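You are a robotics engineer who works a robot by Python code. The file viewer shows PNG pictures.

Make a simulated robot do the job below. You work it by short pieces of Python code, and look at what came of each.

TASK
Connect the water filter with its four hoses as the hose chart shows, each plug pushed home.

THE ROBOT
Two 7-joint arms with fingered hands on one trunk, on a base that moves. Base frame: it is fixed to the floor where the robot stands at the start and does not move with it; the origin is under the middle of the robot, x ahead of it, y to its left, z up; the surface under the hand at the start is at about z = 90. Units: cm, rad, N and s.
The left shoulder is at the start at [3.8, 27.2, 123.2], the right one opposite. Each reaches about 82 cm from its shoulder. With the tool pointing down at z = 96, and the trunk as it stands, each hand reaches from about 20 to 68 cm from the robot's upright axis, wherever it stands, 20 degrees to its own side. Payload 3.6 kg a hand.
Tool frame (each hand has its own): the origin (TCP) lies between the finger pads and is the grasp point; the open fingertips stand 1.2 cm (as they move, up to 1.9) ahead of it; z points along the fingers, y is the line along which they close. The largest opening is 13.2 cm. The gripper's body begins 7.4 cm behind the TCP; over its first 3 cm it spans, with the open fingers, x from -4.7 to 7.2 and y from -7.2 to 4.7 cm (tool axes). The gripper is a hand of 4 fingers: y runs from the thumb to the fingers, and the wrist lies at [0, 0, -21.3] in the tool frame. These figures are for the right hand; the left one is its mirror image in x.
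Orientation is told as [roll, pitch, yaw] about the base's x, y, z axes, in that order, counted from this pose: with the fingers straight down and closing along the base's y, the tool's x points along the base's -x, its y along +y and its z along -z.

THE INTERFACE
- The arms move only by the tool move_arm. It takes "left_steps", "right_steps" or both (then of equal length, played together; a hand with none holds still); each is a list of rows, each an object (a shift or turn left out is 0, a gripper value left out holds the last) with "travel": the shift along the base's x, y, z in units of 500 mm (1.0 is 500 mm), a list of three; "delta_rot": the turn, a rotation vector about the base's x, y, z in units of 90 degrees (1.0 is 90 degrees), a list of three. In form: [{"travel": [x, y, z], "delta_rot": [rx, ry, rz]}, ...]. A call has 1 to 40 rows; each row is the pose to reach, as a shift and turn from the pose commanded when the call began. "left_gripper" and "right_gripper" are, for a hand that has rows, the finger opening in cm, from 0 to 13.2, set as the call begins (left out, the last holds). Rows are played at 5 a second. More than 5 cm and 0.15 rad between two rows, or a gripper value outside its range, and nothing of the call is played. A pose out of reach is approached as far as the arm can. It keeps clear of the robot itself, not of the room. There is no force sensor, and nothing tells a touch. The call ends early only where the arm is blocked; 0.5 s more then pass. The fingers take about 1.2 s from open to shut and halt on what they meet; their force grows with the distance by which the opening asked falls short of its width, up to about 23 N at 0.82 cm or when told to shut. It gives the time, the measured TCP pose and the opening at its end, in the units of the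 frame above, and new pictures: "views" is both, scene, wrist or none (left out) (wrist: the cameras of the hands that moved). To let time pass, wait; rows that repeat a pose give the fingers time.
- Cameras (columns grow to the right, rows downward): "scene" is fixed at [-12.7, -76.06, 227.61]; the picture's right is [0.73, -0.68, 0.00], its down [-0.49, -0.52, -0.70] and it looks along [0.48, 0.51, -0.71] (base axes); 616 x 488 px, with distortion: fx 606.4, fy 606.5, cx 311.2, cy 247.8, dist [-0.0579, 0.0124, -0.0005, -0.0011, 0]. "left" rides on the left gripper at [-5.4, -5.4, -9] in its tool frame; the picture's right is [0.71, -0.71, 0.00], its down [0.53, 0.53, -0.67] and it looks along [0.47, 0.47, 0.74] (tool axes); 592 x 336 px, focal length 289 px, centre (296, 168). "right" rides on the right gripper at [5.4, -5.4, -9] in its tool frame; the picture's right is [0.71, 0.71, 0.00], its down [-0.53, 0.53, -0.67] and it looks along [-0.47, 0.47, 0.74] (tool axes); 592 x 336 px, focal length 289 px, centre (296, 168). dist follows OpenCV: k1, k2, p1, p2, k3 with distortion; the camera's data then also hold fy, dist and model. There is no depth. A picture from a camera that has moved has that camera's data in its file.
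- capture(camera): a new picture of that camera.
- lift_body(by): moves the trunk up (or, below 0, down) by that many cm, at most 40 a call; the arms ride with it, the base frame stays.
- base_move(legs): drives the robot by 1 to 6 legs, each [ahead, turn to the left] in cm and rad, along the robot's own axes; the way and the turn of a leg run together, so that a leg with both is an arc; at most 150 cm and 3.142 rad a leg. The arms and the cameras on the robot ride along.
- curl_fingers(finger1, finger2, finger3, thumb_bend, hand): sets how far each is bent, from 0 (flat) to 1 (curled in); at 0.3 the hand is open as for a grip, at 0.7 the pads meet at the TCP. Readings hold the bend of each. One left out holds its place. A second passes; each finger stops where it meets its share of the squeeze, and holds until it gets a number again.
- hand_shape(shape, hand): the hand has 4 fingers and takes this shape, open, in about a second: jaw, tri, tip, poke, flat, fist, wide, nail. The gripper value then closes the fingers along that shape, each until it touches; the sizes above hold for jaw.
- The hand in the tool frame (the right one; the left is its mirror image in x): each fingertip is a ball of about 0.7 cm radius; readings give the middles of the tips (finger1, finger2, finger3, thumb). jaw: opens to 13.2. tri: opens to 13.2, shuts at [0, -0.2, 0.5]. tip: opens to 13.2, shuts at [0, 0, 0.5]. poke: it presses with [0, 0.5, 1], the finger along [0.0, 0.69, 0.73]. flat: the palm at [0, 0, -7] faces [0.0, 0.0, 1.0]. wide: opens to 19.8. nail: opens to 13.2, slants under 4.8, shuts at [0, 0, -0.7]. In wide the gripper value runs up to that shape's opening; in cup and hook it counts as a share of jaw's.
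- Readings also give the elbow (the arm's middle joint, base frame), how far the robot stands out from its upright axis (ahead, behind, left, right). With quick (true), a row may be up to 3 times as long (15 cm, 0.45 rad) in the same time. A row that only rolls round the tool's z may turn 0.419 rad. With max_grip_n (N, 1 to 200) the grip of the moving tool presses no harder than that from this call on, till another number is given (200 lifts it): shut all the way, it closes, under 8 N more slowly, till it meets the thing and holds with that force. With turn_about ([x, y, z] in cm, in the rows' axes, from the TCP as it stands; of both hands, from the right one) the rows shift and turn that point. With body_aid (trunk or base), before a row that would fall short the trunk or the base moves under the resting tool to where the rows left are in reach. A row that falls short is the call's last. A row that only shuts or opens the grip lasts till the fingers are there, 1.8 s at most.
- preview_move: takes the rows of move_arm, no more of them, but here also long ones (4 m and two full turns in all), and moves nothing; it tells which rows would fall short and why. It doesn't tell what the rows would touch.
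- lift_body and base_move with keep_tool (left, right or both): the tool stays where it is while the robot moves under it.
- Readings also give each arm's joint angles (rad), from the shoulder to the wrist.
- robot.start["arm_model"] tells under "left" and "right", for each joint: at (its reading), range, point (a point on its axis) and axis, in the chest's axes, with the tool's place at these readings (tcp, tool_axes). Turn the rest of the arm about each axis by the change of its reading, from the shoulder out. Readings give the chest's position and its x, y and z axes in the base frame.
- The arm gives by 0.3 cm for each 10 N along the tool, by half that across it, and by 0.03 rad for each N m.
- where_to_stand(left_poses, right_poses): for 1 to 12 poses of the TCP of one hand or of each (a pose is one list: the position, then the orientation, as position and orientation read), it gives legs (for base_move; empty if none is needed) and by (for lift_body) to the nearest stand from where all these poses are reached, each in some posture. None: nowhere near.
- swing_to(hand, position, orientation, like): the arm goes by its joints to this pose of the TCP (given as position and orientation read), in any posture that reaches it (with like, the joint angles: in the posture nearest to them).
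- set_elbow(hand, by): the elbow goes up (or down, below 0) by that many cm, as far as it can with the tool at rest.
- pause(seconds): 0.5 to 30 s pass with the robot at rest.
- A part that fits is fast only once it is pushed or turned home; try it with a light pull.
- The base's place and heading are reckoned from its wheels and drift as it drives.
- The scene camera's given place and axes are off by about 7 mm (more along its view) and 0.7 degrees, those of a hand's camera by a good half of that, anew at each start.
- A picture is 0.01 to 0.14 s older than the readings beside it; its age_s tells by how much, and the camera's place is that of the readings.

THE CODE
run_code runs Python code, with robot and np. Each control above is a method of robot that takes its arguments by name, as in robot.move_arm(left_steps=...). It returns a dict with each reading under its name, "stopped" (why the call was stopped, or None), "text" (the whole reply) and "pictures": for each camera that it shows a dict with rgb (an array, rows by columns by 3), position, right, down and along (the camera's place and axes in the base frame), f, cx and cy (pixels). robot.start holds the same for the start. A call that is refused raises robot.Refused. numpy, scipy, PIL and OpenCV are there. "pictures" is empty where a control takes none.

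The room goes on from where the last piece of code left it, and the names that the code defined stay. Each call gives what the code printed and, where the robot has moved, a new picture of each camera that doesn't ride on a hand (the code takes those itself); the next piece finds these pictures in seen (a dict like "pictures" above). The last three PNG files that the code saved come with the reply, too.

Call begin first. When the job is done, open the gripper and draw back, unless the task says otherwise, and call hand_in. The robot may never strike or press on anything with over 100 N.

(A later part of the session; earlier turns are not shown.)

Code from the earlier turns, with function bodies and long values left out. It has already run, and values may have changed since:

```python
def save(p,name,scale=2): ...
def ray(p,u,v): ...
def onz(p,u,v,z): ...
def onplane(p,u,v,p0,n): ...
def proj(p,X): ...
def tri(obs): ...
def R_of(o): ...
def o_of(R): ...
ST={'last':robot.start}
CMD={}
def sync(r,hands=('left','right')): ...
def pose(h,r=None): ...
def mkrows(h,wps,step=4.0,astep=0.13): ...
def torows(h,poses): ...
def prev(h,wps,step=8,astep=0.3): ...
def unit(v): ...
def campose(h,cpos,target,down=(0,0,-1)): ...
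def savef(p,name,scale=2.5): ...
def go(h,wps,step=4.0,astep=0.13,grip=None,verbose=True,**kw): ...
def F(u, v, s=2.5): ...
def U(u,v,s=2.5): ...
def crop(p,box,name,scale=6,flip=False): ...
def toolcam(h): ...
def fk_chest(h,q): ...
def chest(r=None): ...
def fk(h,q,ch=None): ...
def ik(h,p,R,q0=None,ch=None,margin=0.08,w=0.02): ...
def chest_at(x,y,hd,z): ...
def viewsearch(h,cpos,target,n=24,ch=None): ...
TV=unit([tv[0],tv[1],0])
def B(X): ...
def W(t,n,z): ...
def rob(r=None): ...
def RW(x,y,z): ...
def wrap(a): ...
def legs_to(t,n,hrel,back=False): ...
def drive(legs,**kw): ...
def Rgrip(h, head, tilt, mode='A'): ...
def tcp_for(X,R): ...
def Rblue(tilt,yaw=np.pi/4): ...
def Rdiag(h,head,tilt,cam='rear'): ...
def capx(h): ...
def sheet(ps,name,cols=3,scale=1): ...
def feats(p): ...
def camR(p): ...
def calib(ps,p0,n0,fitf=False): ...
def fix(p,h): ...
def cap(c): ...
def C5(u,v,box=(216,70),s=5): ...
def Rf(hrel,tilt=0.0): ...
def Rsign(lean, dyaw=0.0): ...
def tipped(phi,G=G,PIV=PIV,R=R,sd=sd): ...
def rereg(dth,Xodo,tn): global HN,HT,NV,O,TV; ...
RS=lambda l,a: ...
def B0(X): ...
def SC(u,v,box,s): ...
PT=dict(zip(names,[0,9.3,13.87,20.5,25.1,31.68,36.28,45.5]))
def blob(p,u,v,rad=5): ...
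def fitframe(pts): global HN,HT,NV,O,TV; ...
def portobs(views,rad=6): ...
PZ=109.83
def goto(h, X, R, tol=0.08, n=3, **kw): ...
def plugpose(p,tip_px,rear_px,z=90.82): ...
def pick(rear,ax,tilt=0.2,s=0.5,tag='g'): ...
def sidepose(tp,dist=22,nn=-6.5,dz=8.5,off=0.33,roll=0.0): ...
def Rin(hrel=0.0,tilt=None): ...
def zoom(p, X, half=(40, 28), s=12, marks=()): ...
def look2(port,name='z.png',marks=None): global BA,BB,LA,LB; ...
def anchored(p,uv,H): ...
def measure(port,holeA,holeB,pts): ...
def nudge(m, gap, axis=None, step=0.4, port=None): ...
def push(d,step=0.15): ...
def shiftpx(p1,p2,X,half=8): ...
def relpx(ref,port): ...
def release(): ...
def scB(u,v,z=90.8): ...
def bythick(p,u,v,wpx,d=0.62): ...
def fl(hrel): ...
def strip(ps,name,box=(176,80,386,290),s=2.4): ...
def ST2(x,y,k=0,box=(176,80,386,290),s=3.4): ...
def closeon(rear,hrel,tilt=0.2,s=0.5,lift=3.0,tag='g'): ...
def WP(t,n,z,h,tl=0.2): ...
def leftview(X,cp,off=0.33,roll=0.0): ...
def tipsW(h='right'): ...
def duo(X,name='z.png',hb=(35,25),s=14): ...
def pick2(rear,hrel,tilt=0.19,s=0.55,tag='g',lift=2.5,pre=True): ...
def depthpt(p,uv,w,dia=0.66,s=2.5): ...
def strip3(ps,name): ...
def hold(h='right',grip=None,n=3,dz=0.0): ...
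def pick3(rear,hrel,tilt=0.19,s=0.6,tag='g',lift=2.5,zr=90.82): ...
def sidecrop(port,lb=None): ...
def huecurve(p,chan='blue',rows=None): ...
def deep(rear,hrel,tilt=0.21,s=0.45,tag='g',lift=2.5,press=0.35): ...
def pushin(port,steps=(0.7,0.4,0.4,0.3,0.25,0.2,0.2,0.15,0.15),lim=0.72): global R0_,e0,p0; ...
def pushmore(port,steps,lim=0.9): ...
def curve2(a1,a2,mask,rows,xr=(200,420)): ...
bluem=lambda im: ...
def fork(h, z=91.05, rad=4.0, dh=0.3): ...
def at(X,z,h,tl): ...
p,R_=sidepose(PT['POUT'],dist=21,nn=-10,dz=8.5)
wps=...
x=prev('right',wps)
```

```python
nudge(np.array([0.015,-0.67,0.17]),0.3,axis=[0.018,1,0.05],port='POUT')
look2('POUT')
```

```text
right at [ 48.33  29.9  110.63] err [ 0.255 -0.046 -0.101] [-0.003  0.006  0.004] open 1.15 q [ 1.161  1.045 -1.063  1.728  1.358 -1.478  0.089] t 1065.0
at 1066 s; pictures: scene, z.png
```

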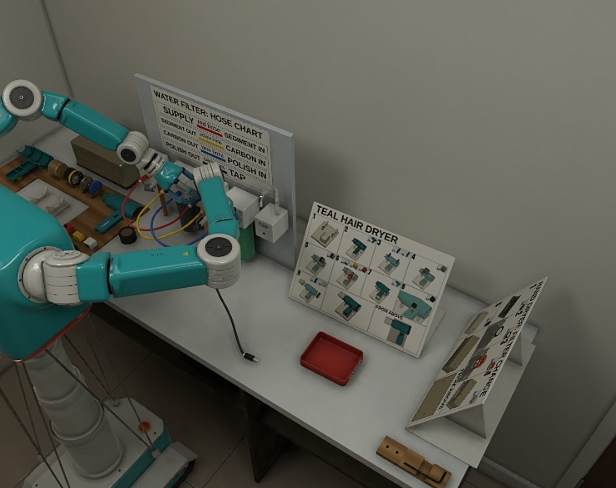

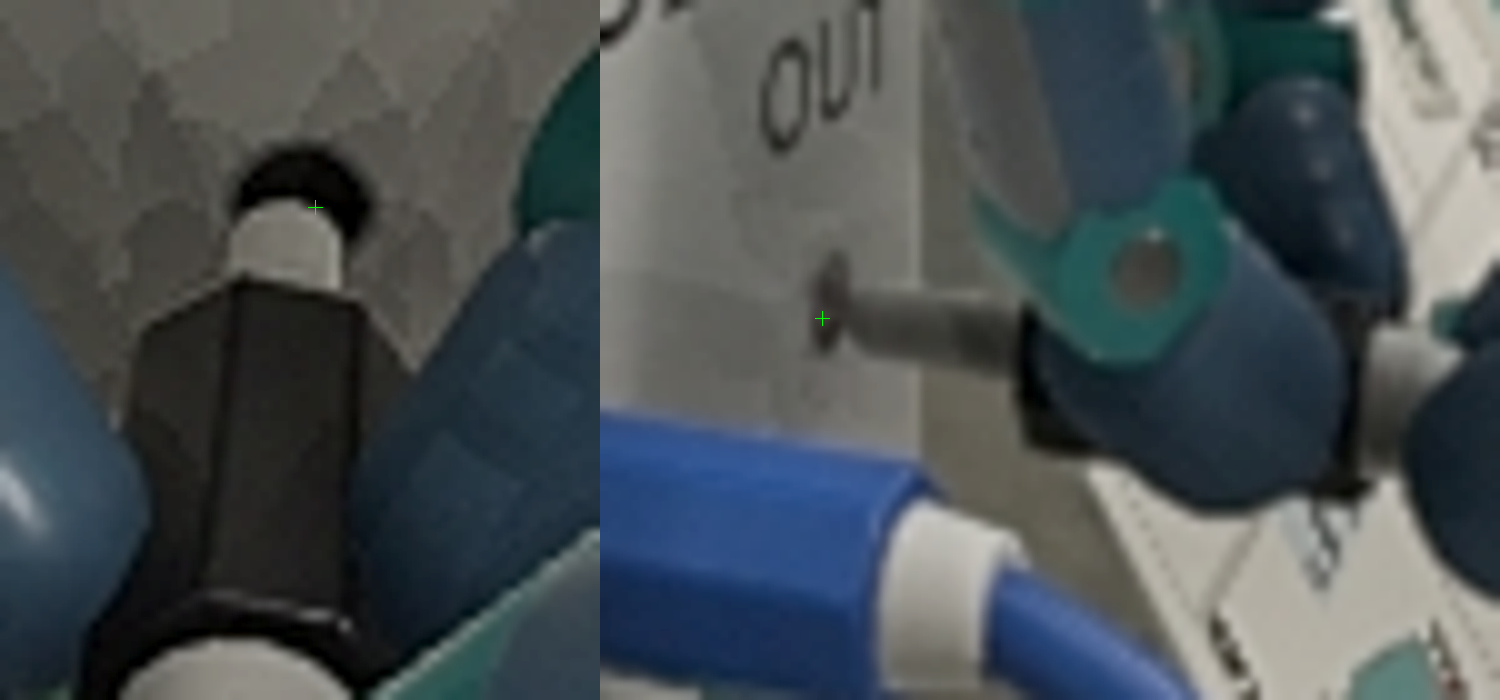

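```python
m=measure('POUT',(301,203),(830,304),dict(tip=((286,250),(848,314)),rear=((236,755),(1385,398))))
nudge(m['tip']-[0,0,0.03],-m['tip'][1],port='POUT')
pushin('POUT',lim=0.72)
look2('POUT')
```

```text
tip t,n,z from hole [-0.07 -0.19 -0.03] | full tri [-0.07 -0.22 -0.09] [0.07 0.07]
rear t,n,z from hole [-0.05 -4.56 -0.04] | full tri [-0.04 -4.58 -0.07] [0.04 0.04]
right at [ 48.36  29.88 110.64] err [ 0.268  0.006 -0.15 ] [-0.001  0.005  0.007] open 1.15 q [ 1.161  1.045 -1.063  1.728  1.358 -1.478  0.087] t 1066.0
cmd 0.7 real 0.74 lag [-0.01  0.04 -0.04] [-0.     0.004  0.008]
cmd 1.1 real 0.9 lag [ 0.07 -0.2   0.04] [-0.001  0.004  0.008]
cmd 1.5 real 1.34 lag [ 0.14 -0.16  0.  ] [-0.001  0.004  0.008]
cmd 1.8 real 1.49 lag [-0.   -0.31 -0.05] [-0.003  0.009  0.005]
cmd 2.05 real 1.52 lag [-0.03 -0.53  0.05] [-0.002  0.01   0.005]
cmd 2.25 real 1.86 lag [-0.   -0.39 -0.01] [-0.003  0.012  0.007]
cmd 2.45 real 1.92 lag [ 0.1  -0.53  0.04] [-0.003  0.012  0.007]
cmd 2.6 real 1.95 lag [ 0.12 -0.65  0.04] [-0.003  0.009  0.011]
cmd 2.75 real 1.96 lag [ 0.11 -0.79  0.04] [-0.003  0.009  0.011]
at 1074 s; pictures: scene, z1.png, z.png
```

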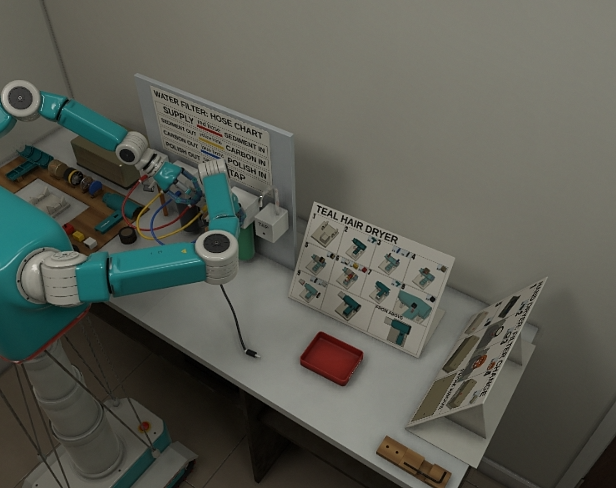

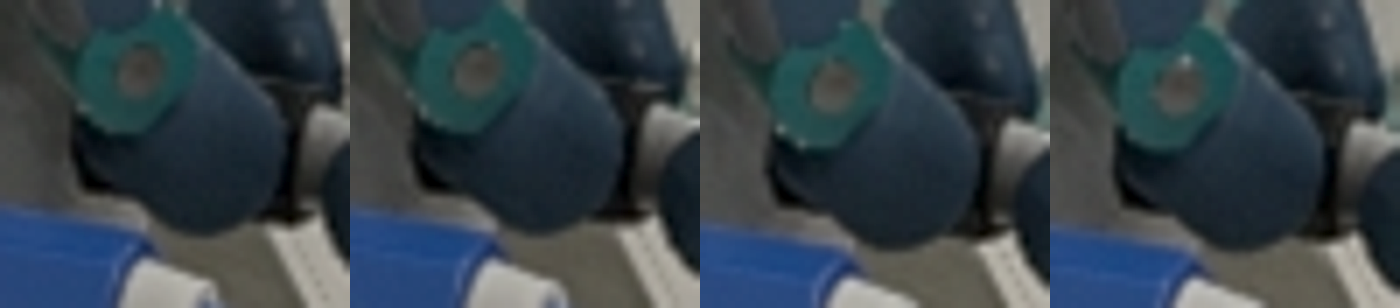

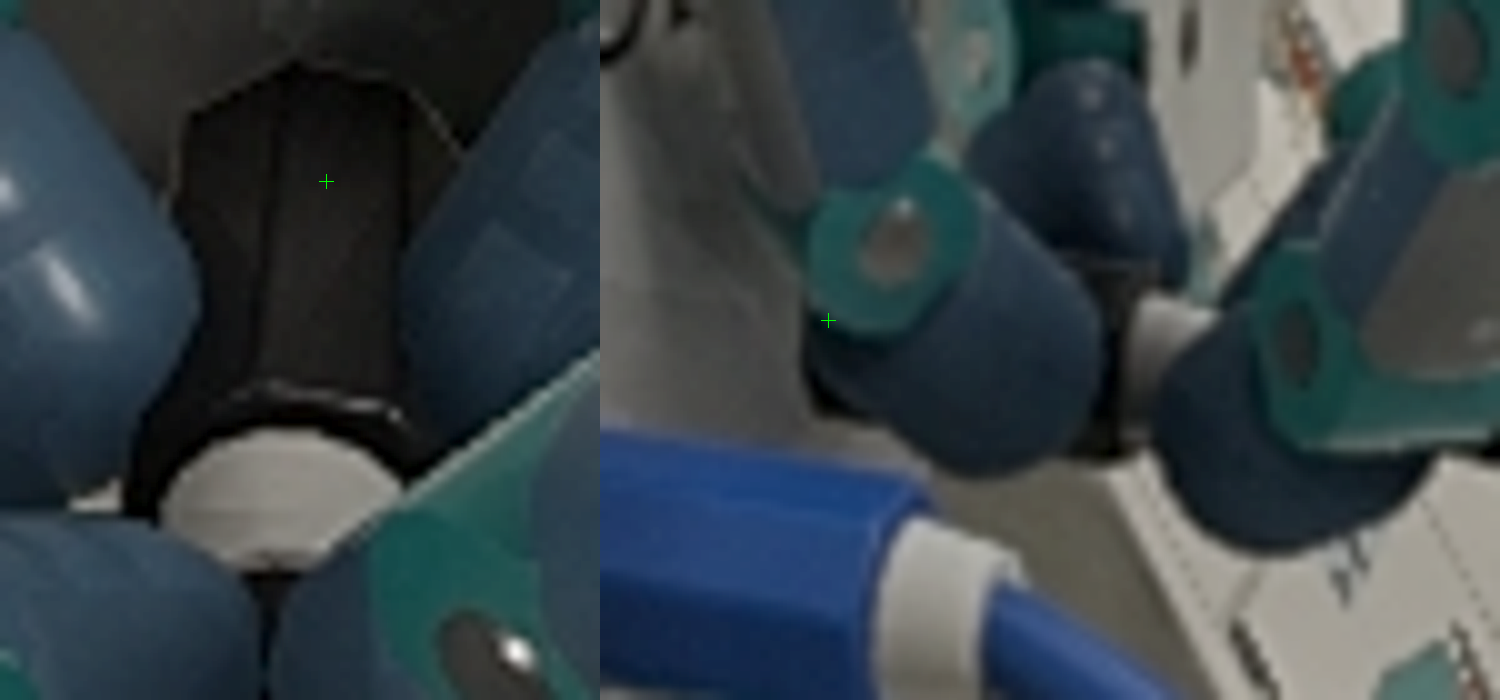

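```python
import inspect
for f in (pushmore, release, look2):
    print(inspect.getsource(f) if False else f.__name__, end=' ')
pushmore('POUT',(-0.8,-0.3),lim=2)
```

```text
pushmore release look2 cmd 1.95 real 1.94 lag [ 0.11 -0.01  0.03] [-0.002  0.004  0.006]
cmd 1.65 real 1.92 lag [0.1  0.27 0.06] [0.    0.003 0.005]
at 1076 s; pictures: scene, z1.png
```

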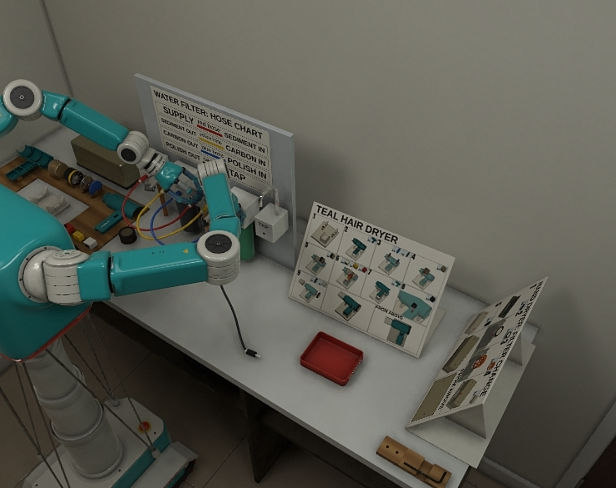

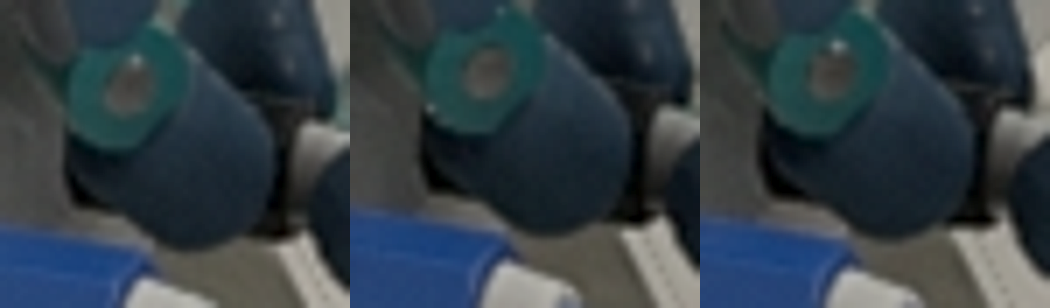

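```python
release()
look2('POUT')
```

```text
right at [ 46.32  29.3  117.53] err [ 0.251 -0.087 -0.26 ] [-0.001  0.004  0.005] open 3.5 q [ 1.239  1.115 -0.979  1.819  1.468 -1.606  0.127] t 1081.6
at 1082 s; pictures: scene, z.png
```

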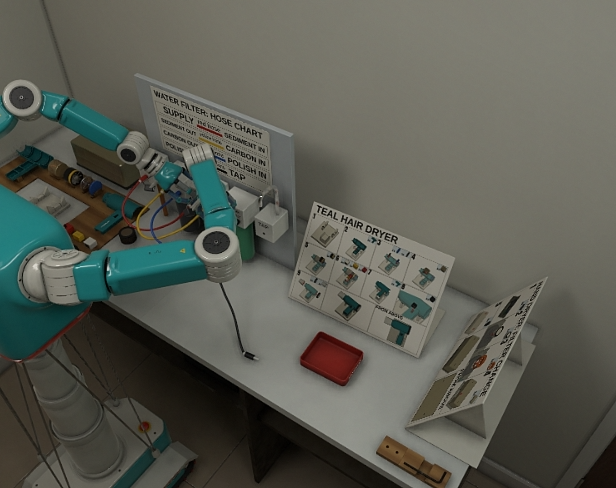

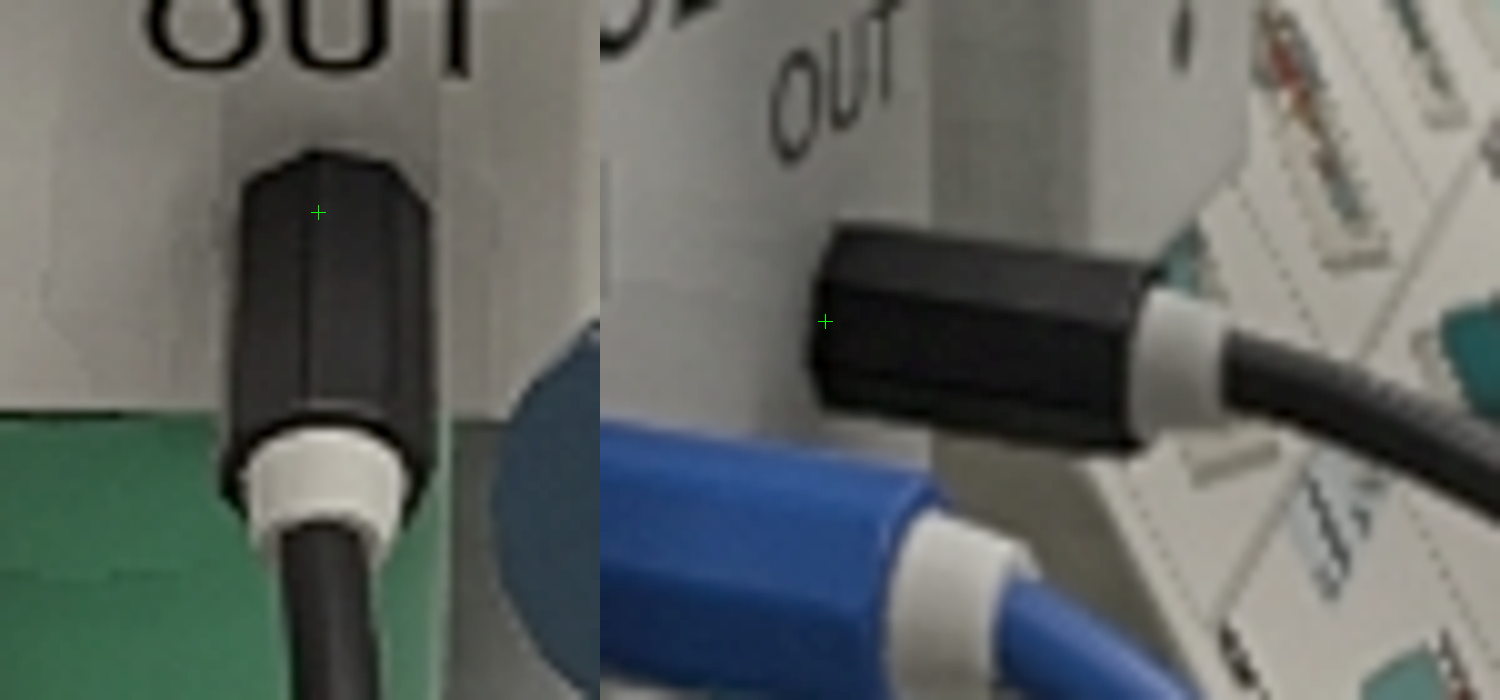

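```python
import inspect
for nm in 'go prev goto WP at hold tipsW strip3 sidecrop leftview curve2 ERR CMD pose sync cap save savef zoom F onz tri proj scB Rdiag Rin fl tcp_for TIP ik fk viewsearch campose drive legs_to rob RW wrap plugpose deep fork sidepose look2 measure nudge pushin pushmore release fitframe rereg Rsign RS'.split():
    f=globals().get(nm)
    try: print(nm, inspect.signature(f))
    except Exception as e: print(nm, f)
for h in ('left','right'):
    p,R=pose(h); print(h,B(p).round(2))
l=cap('left'); savef(l,'l.png'); r=cap('right'); savef(r,'r.png')
print(B(l['position']),B(r['position']))
```

```text
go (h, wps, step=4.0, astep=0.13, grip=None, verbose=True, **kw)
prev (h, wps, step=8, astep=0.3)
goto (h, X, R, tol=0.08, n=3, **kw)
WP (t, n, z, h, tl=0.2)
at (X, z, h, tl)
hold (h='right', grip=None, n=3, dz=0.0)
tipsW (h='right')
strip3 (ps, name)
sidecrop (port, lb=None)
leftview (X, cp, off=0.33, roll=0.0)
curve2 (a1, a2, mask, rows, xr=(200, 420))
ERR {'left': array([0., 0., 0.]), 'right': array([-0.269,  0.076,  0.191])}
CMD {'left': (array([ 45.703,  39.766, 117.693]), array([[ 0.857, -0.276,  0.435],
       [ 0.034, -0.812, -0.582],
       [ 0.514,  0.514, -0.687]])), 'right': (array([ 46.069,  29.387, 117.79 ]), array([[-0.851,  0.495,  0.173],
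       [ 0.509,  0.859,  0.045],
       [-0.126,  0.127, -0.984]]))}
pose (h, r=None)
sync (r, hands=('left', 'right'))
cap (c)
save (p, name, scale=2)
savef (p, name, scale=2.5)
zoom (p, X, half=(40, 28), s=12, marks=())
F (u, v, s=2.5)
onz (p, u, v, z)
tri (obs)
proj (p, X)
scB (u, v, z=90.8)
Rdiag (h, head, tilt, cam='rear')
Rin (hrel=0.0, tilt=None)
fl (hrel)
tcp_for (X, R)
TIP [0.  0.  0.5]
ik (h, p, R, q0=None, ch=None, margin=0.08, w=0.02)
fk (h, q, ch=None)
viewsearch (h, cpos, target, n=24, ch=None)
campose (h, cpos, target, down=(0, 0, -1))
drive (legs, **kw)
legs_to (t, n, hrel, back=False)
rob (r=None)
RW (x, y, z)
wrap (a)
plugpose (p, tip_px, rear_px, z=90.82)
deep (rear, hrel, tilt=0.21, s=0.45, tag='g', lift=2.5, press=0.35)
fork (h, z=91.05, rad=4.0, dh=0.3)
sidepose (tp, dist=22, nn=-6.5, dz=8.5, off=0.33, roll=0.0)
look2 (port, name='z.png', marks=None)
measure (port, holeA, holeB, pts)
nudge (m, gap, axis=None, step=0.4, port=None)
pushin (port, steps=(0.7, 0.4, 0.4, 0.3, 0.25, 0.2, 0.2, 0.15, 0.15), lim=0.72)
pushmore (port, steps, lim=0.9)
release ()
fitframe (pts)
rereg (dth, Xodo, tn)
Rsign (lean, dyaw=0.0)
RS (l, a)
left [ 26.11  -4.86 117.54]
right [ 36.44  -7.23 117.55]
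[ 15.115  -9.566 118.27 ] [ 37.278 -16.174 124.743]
at 1082 s; pictures: l.png, r.png
```

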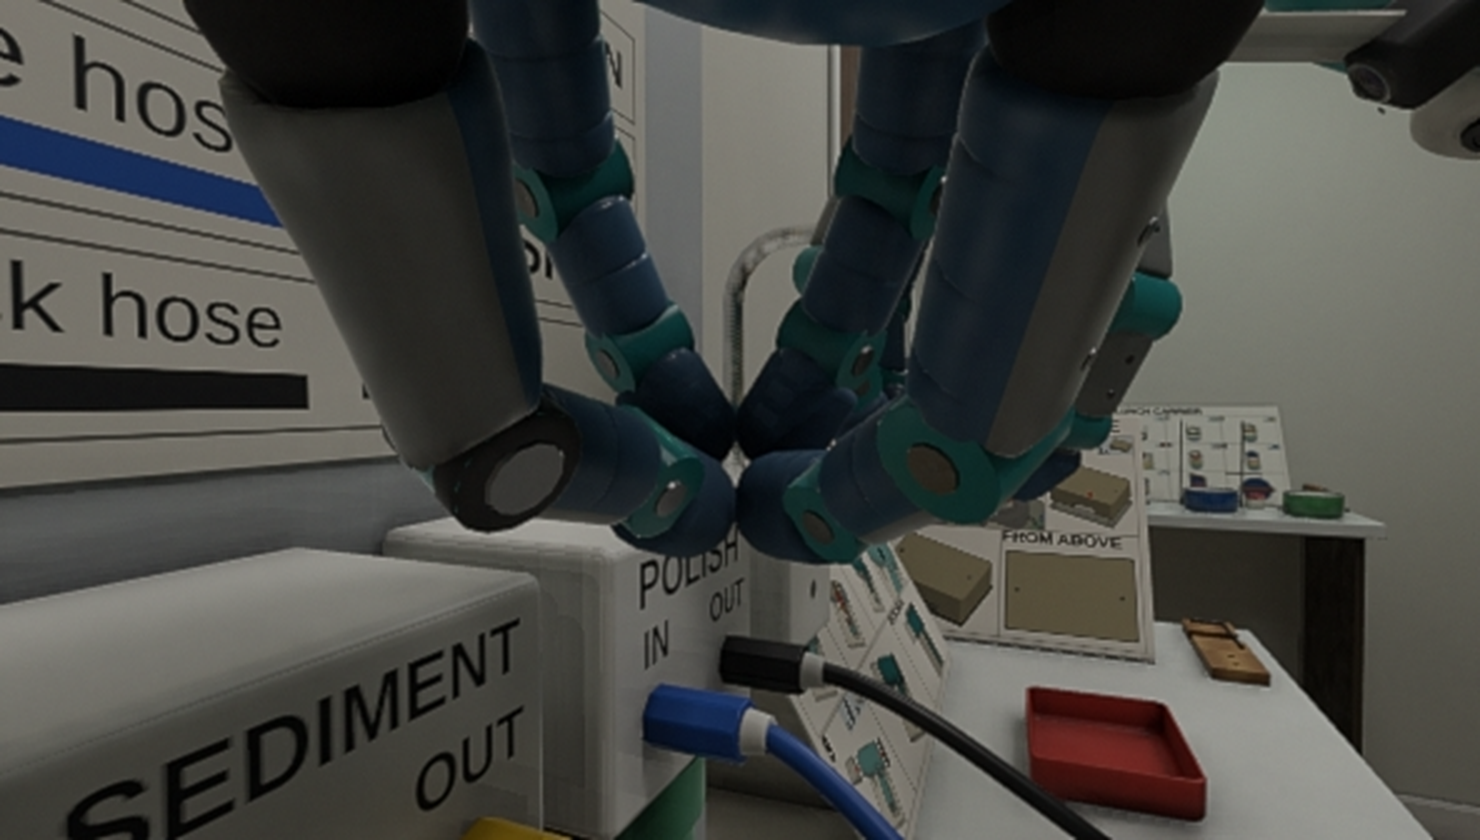

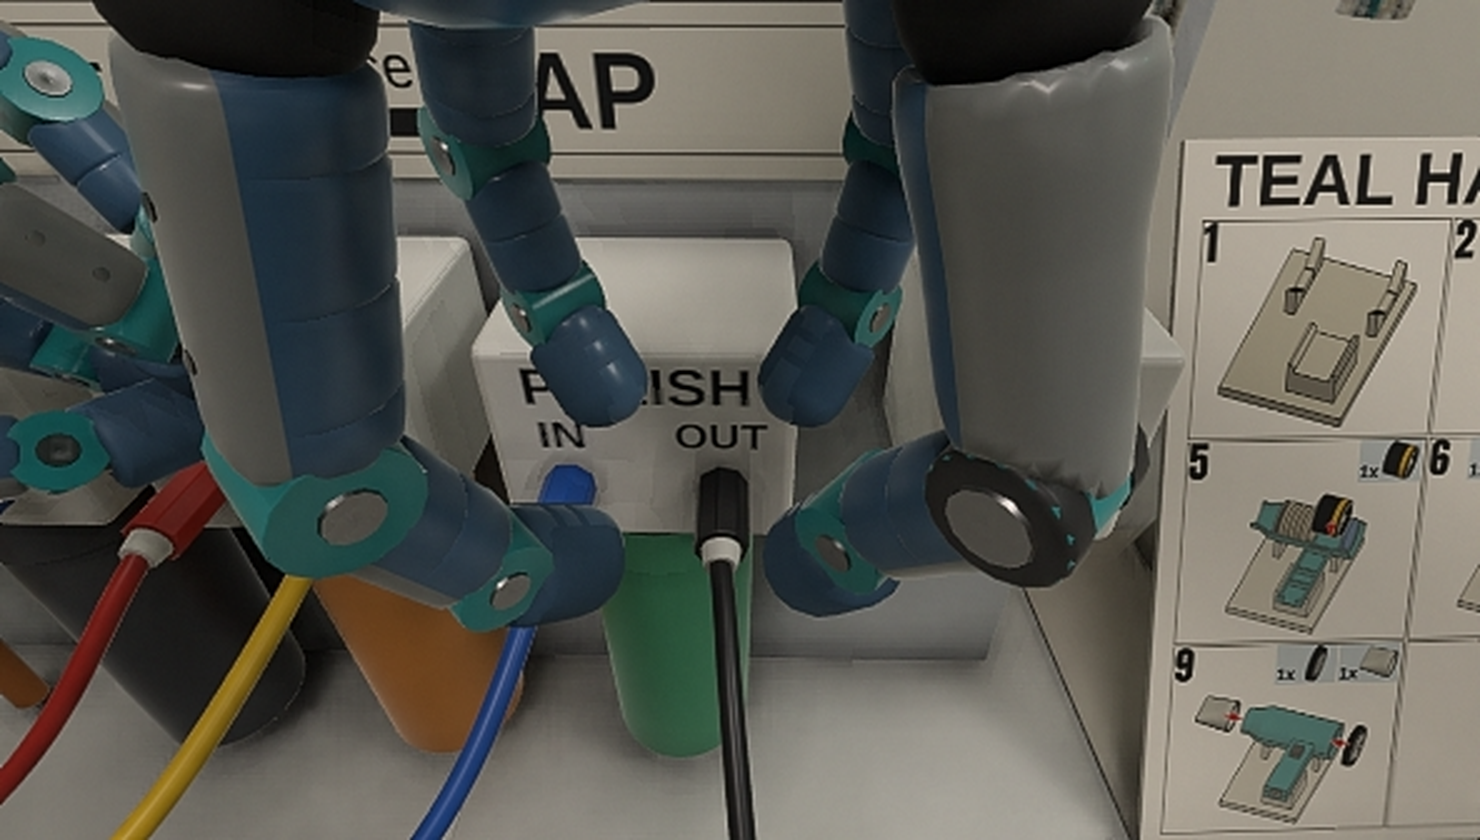

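```python
s=cap('scene')
from PIL import Image
im=Image.fromarray(s['rgb']).crop((200,270,300,380)).resize((1000,1100),Image.BICUBIC); im.save('s.png')
print(scB(246,353),scB(259,359))
print(prev('right',[WP(44,-14,117,-0.3,0.22),WP(54,-22,108,-1.0,0.2),WP(57,-25,98,-1.5,0.2)]))
```

```text
[ 56.859 -25.158  90.8  ] [ 60.962 -24.737  90.8  ]
every row is in reach
right fingertips at the last pose, as now bent (base frame): [[35.3, 7.3, 97.4], [36.2, 4.0, 98.1], [33.0, 3.0, 98.2], [31.9, 6.2, 97.5]]
{'stopped': None, 'text': 'every row is in reach\nright fingertips at the last pose, as now bent (base frame): [[35.3, 7.3, 97.4], [36.2, 4.0, 98.1], [33.0, 3.0, 98.2], [31.9, 6.2, 97.5]]', 'every row is in reach': '', 'right fingertips at the last pose, as now bent (base frame)': [[35.3, 7.3, 97.4], [36.2, 4.0, 98.1], [33.0, 3.0, 98.2], [31.9, 6.2, 97.5]], 'pictures': {}}
at 1082 s; pictures: scene, s.png
```

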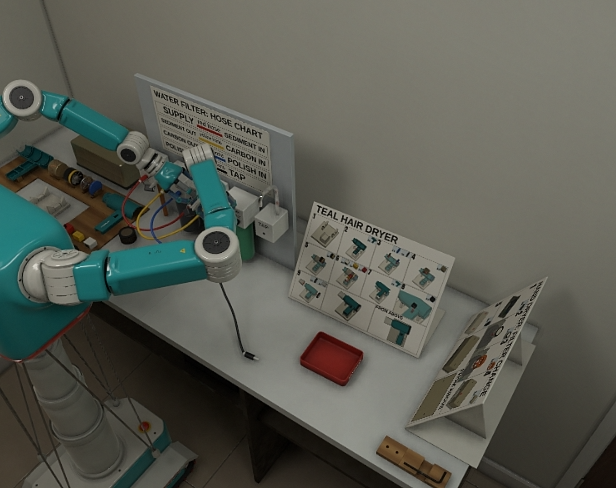

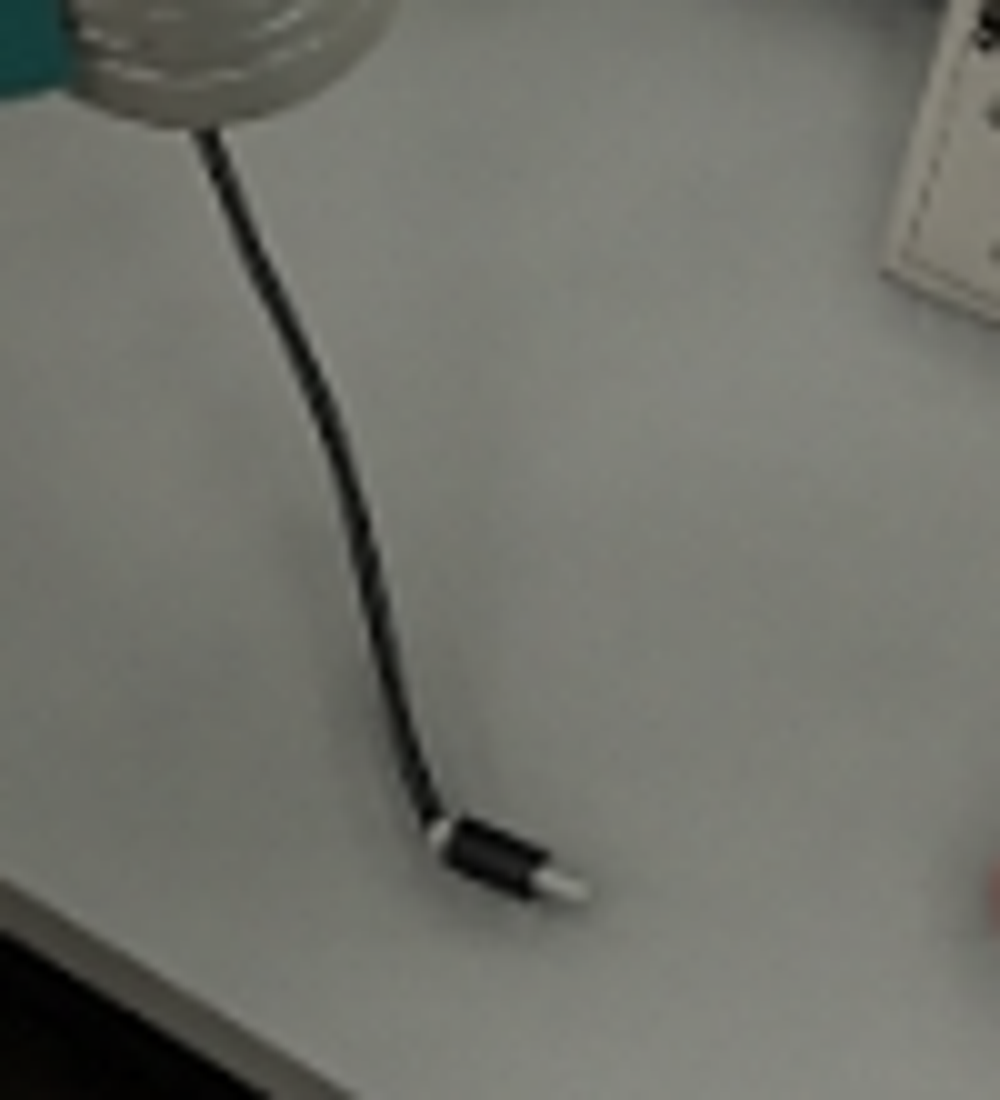

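```python
go('right',[WP(44,-13,118,-0.3,0.22),WP(55,-21,110,-1.0,0.2),WP(58,-25,97.5,-1.45,0.2)],step=3,astep=0.12,grip=3.6)
a=cap('right'); savef(a,'r.png')
```

```text
right at [34.42  4.13 97.99] err [ 0.39  -0.157 -0.   ] [ 0.001  0.005 -0.001] open 3.5 q [ 0.648  1.632 -1.183  2.075  1.192 -1.138  1.415] t 1085.6
at 1086 s; pictures: scene, r.png
```

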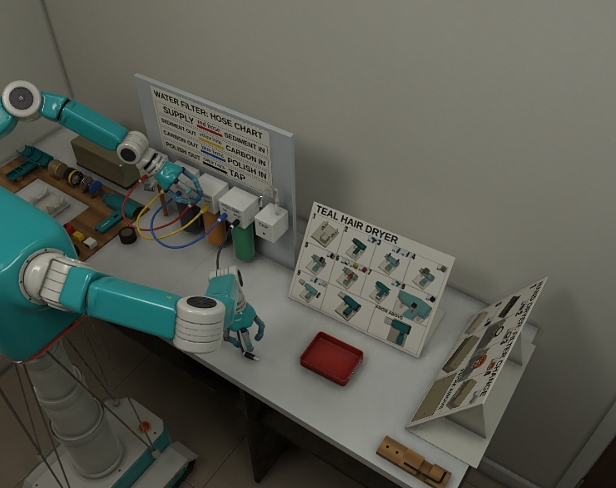

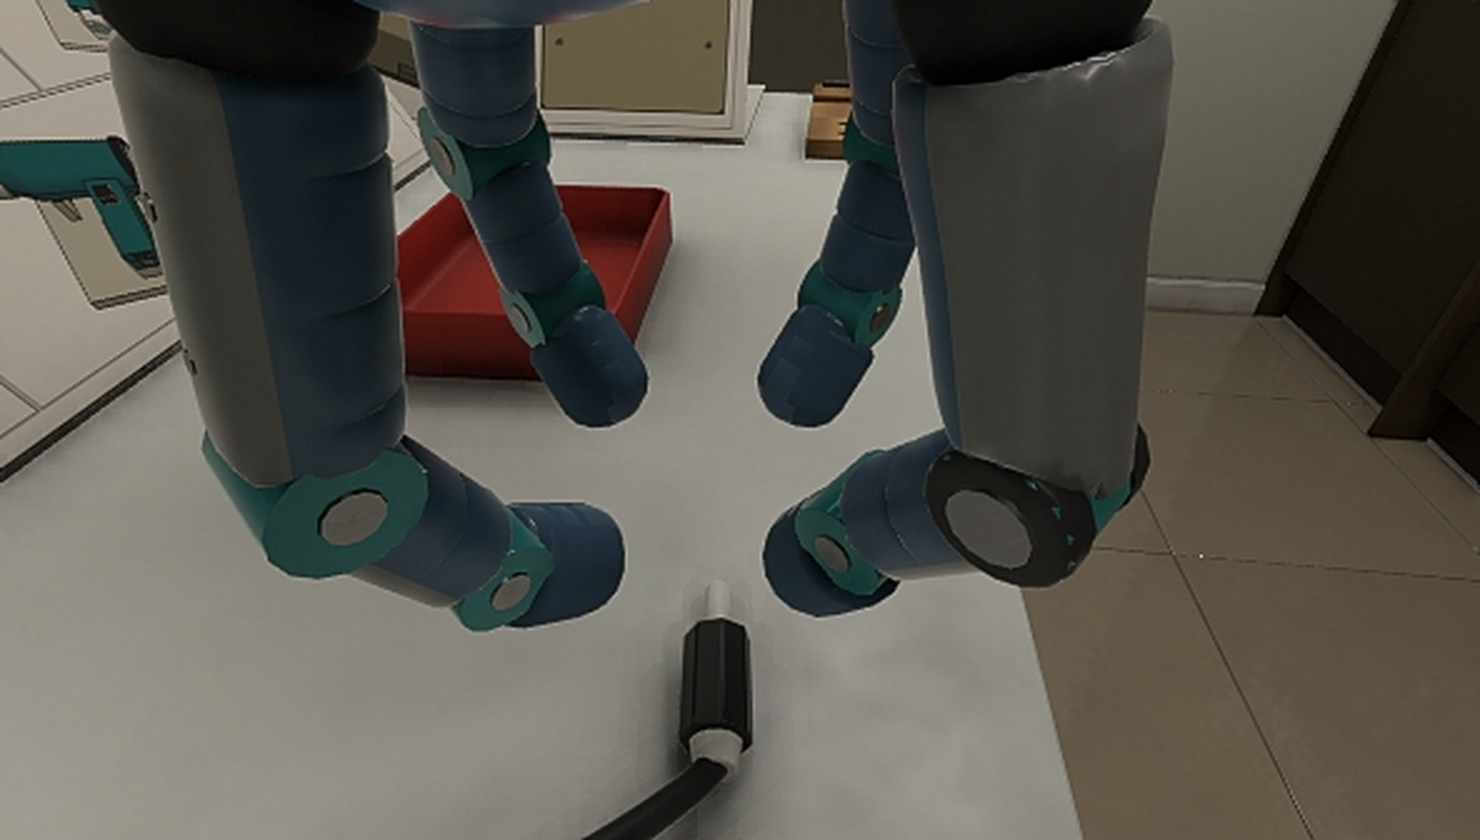

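```python
rear,ax=plugpose(a,F(718,582),F(714,768))
print(rear,ax)
s=cap('scene')
# hose points: from the hand camera vs. earlier scene picture
for uv in [(700,778),(650,812),(600,838)]:
    print(uv,[B(onz(a,*F(*uv),z)).round(2) for z in (90.8,92,93)])
for z in (90.8,92,93,94,96): print(z,scB(241.5,347,z).round(2),scB(239,339,z).round(2),scB(236.5,328,z).round(2))
```

```text
plug rear [ 56.351 -25.142  90.82 ] len 4.73 hrel -1.444
[33.541  5.764 90.82 ] [ 0.355 -0.935  0.   ]
(700, 778) [array([ 56.13, -24.9 ,  90.8 ]), array([ 55.53, -25.03,  92.  ]), array([ 55.02, -25.14,  93.  ])]
(650, 812) [array([ 55.38, -24.07,  90.8 ]), array([ 54.84, -24.27,  92.  ]), array([ 54.39, -24.44,  93.  ])]
(600, 838) [array([ 54.82, -23.26,  90.8 ]), array([ 54.33, -23.54,  92.  ]), array([ 53.92, -23.76,  93.  ])]
90.8 [ 54.62 -24.29  90.8 ] [ 52.37 -22.57  90.8 ] [ 49.42 -19.99  90.8 ]
92 [ 55.23 -24.9   92.  ] [ 53.   -23.19  92.  ] [ 50.08 -20.64  92.  ]
93 [ 55.74 -25.41  93.  ] [ 53.53 -23.72  93.  ] [ 50.63 -21.18  93.  ]
94 [ 56.25 -25.92  94.  ] [ 54.06 -24.24  94.  ] [ 51.17 -21.72  94.  ]
96 [ 57.27 -26.94  96.  ] [ 55.11 -25.29  96.  ] [ 52.27 -22.81  96.  ]
at 1086 s; pictures: none, as the robot has not moved
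```

```python
hh=-1.444
X=rear+0.9*ax
go('right',[at(X,94,hh,0.22)],step=1.5,grip=3.6)
goto('right',np.r_[X[:2],92.6],Rin(hh,0.22))
a1=cap('right'); savef(a1,'r.png'); print(tipsW())
```

```text
right at [33.89  5.03 94.52] err [ 0.337 -0.071 -0.159] [-0.002  0.006  0.001] open 3.5 q [ 0.607  1.545 -1.21   2.054  1.073 -1.141  1.491] t 1086.6
right tips at [ 57.332 -25.064  92.582] err [-0.011 -0.095 -0.018] ang [0.    0.005 0.003] open 3.5 q [ 0.59  1.51 -1.22  2.02  1.04 -1.12  1.5 ] t 1088.9
[[ 55.393 -23.514  92.079]
 [ 58.89  -23.148  92.919]
 [ 59.165 -26.521  92.951]
 [ 55.87  -27.081  92.201]]
at 1089 s; pictures: scene, r.png
```

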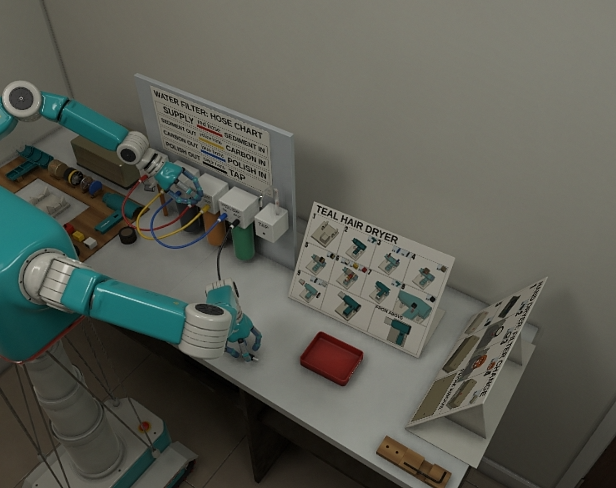

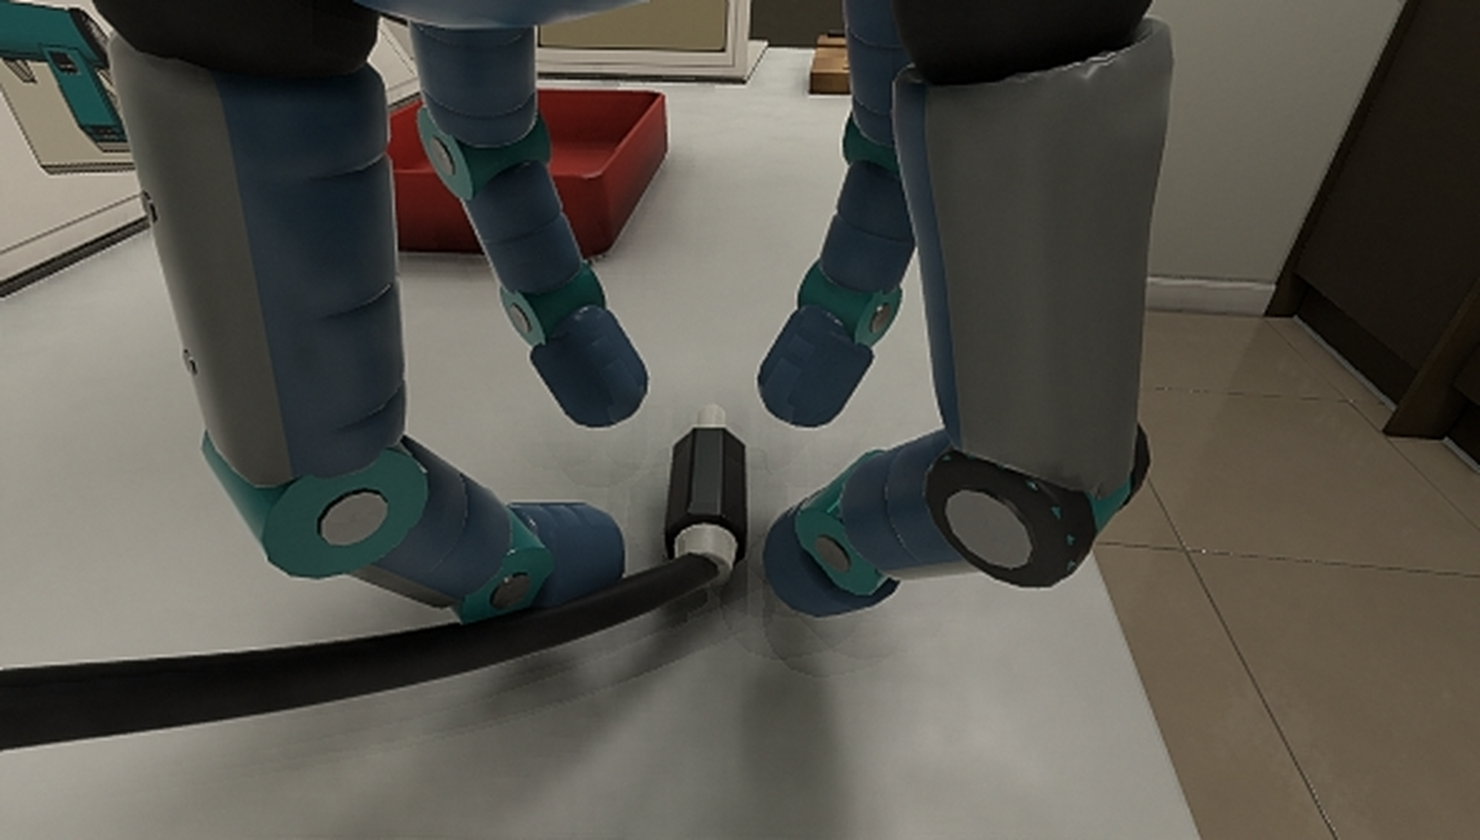

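```python
hold(grip=3.2,n=2)
goto('right',np.r_[X[:2],91.4],Rin(hh,0.22),n=2)
a1=cap('right'); print(tipsW())
hold(dz=-0.35,n=2); hold(dz=-0.35,n=3); print(tipsW())
hold(grip=0,dz=-0.1,n=6); a2=cap('right'); print(tipsW())
hold(dz=1.0,n=2); hold(dz=1.5,n=3); a3=cap('right'); print(tipsW())
strip3([a1,a2,a3],'g.png')
```

```text
right tips at [ 57.377 -24.962  91.412] err [ 0.099 -0.115  0.012] ang [0.    0.005 0.001] open 3.29 q [ 0.57  1.49 -1.22  2.    1.02 -1.11  1.5 ] t 1091.8
[[ 55.49  -23.551  91.07 ]
 [ 58.68  -23.246  91.749]
 [ 59.068 -26.305  91.712]
 [ 56.017 -26.735  91.009]]
[[ 55.706 -23.669  90.743]
 [ 58.756 -23.293  91.387]
 [ 59.153 -26.351  91.359]
 [ 56.088 -26.771  90.741]]
[[ 56.272 -24.328  90.893]
 [ 58.118 -23.679  91.113]
 [ 58.526 -25.979  91.098]
 [ 56.45  -25.923  90.867]]
[[ 56.322 -24.463  93.062]
 [ 58.169 -23.816  93.279]
 [ 58.574 -26.117  93.27 ]
 [ 56.524 -26.013  93.027]]
at 1096 s; pictures: scene, g.png
```

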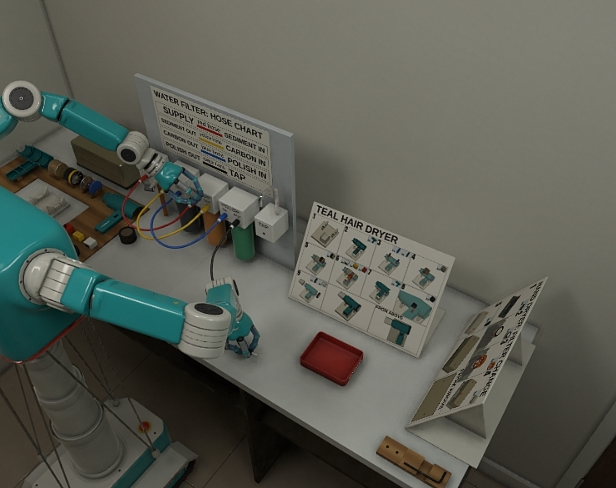

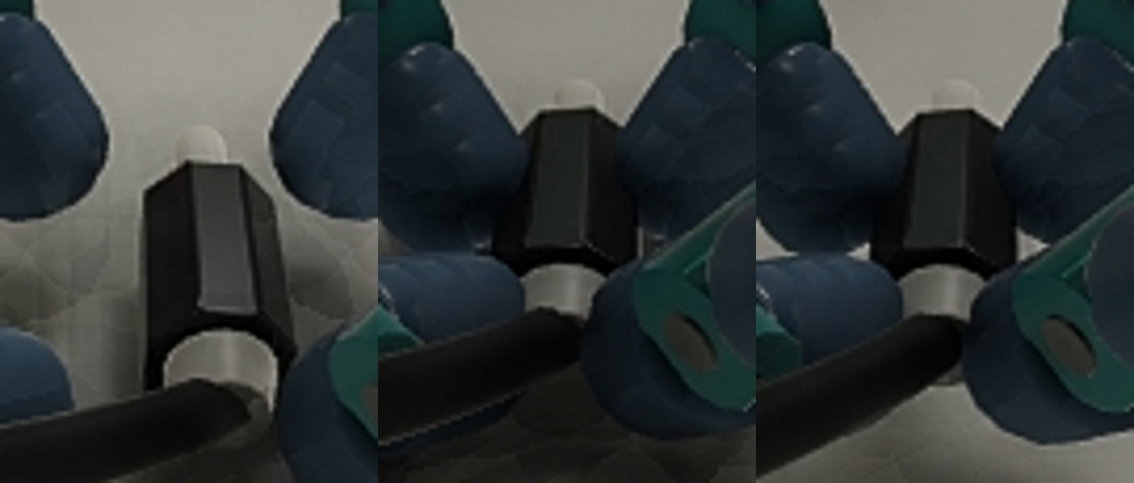

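```python
p,R_=sidepose(PT['TAP'],dist=21,nn=-10,dz=8.5)
print(B(p))
r=prev('left',[(p+[0,0,1.5],R_),(p,R_)])
path=[WP(55,-24,98,-1.3,0.22),WP(51,-20,104,-0.8,0.22),WP(47,-14,108.5,-0.25,0.22),WP(PT['TAP'],-10,110.3,0,0.23)]
r=prev('right',path)
```

```text
[ 35.391  -5.357 117.693]
left hand would fall short: row 2, 3 (row 2: the arm would meet the robot's body; short by 1.2 cm and 0.0 rad; no clear posture reaches the last pose from here; it does with the base 10.0 cm ahead and 0.0 to the left; it does with the tool turned by [-0.209, -0.157, 0.0] rad about the base axes; with body_aid the robot looks for a place from which the rows are in reach)
left fingertips at the last pose, as now bent (base frame): [[47.8, 30.6, 116.7], [48.3, 29.8, 117.6], [49.4, 30.7, 117.6], [48.8, 31.4, 116.7]]
every row is in reach
right fingertips at the last pose, as now bent (base frame): [[45.0, 20.3, 110.2], [46.8, 21.0, 110.4], [47.4, 18.8, 110.4], [45.3, 18.6, 110.1]]
at 1096 s; pictures: scene
```

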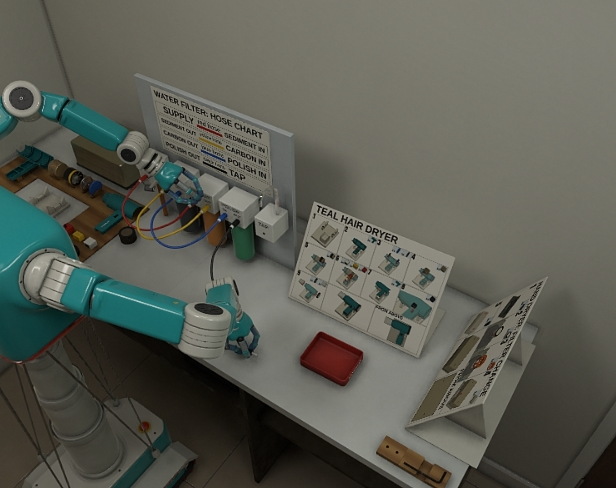

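```python
for d,nn,dz in [(23,-10,8.5),(24,-11,8.5),(25,-11,8.5),(23,-12,8.5)]:
    p,R_=sidepose(PT['TAP'],dist=d,nn=nn,dz=dz)
    print(d,nn,B(p).round(1))
    r=prev('left',[(p+[0,0,1.5],R_),(p,R_)])
```

```text
23 -10 [ 33.5  -5.7 118. ]
every row is in reach
left fingertips at the last pose, as now bent (base frame): [[47.1, 32.3, 117.0], [47.5, 31.5, 118.0], [48.6, 32.3, 117.9], [48.1, 33.0, 117.0]]
24 -11 [ 32.5  -6.5 118.2]
every row is in reach
left fingertips at the last pose, as now bent (base frame): [[46.1, 33.2, 117.1], [46.5, 32.4, 118.2], [47.6, 33.3, 118.1], [47.1, 33.9, 117.1]]
25 -11 [ 31.5  -6.6 118.3]
every row is in reach
left fingertips at the last pose, as now bent (base frame): [[45.7, 34.1, 117.3], [46.1, 33.3, 118.3], [47.2, 34.1, 118.2], [46.7, 34.8, 117.3]]
23 -12 [ 33.2  -6.9 118.1]
every row is in reach
left fingertips at the last pose, as now bent (base frame): [[45.8, 32.3, 117.1], [46.3, 31.6, 118.1], [47.4, 32.5, 118.0], [46.8, 33.1, 117.1]]
at 1096 s; pictures: scene
```

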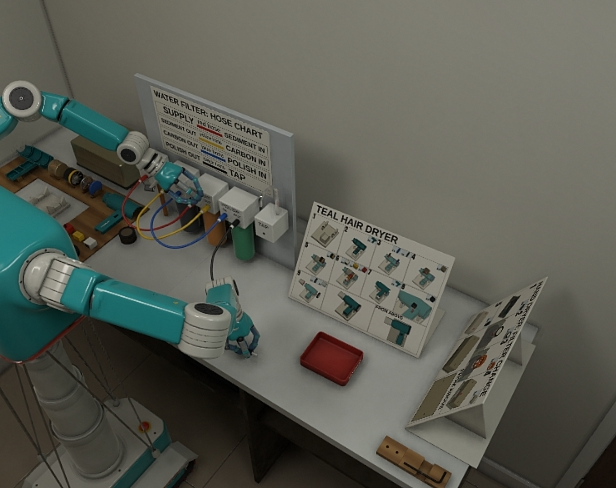

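```python
go('right',path[:2],step=1.2,astep=0.07)
a1=cap('right')
go('right',path[2:],step=1.2,astep=0.07)
a2=cap('right')
p,R_=sidepose(PT['TAP'],dist=23,nn=-11,dz=8.5)
go('left',[(p+[0,0,1.0],R_),(p,R_)],step=2)
a3=cap('right')
strip3([a1,a2,a3],'g.png'); l=cap('left'); savef(l,'l.png'); savef(a3,'r.png')
```

```text
right at [ 37.29  12.16 104.33] err [ 0.095 -0.068 -0.158] [0.001 0.002 0.   ] open 1.96 q [ 0.808  1.578 -1.094  2.199  1.222 -1.274  0.922] t 1099.2
right at [ 46.03  19.63 110.56] err [ 0.406 -0.145 -0.227] [-0.001  0.     0.005] open 1.96 q [ 1.035  1.388 -1.058  1.934  1.408 -1.307  0.003] t 1102.1
left at [ 46.9   32.71 117.83] err [ 0.414  0.201 -0.21 ] [0.004 0.001 0.004] open 0.37 q [ 1.691  0.049 -1.408  1.035  1.489 -0.63  -0.527] t 1104.6
at 1105 s; pictures: scene, g.png, l.png, r.png
```

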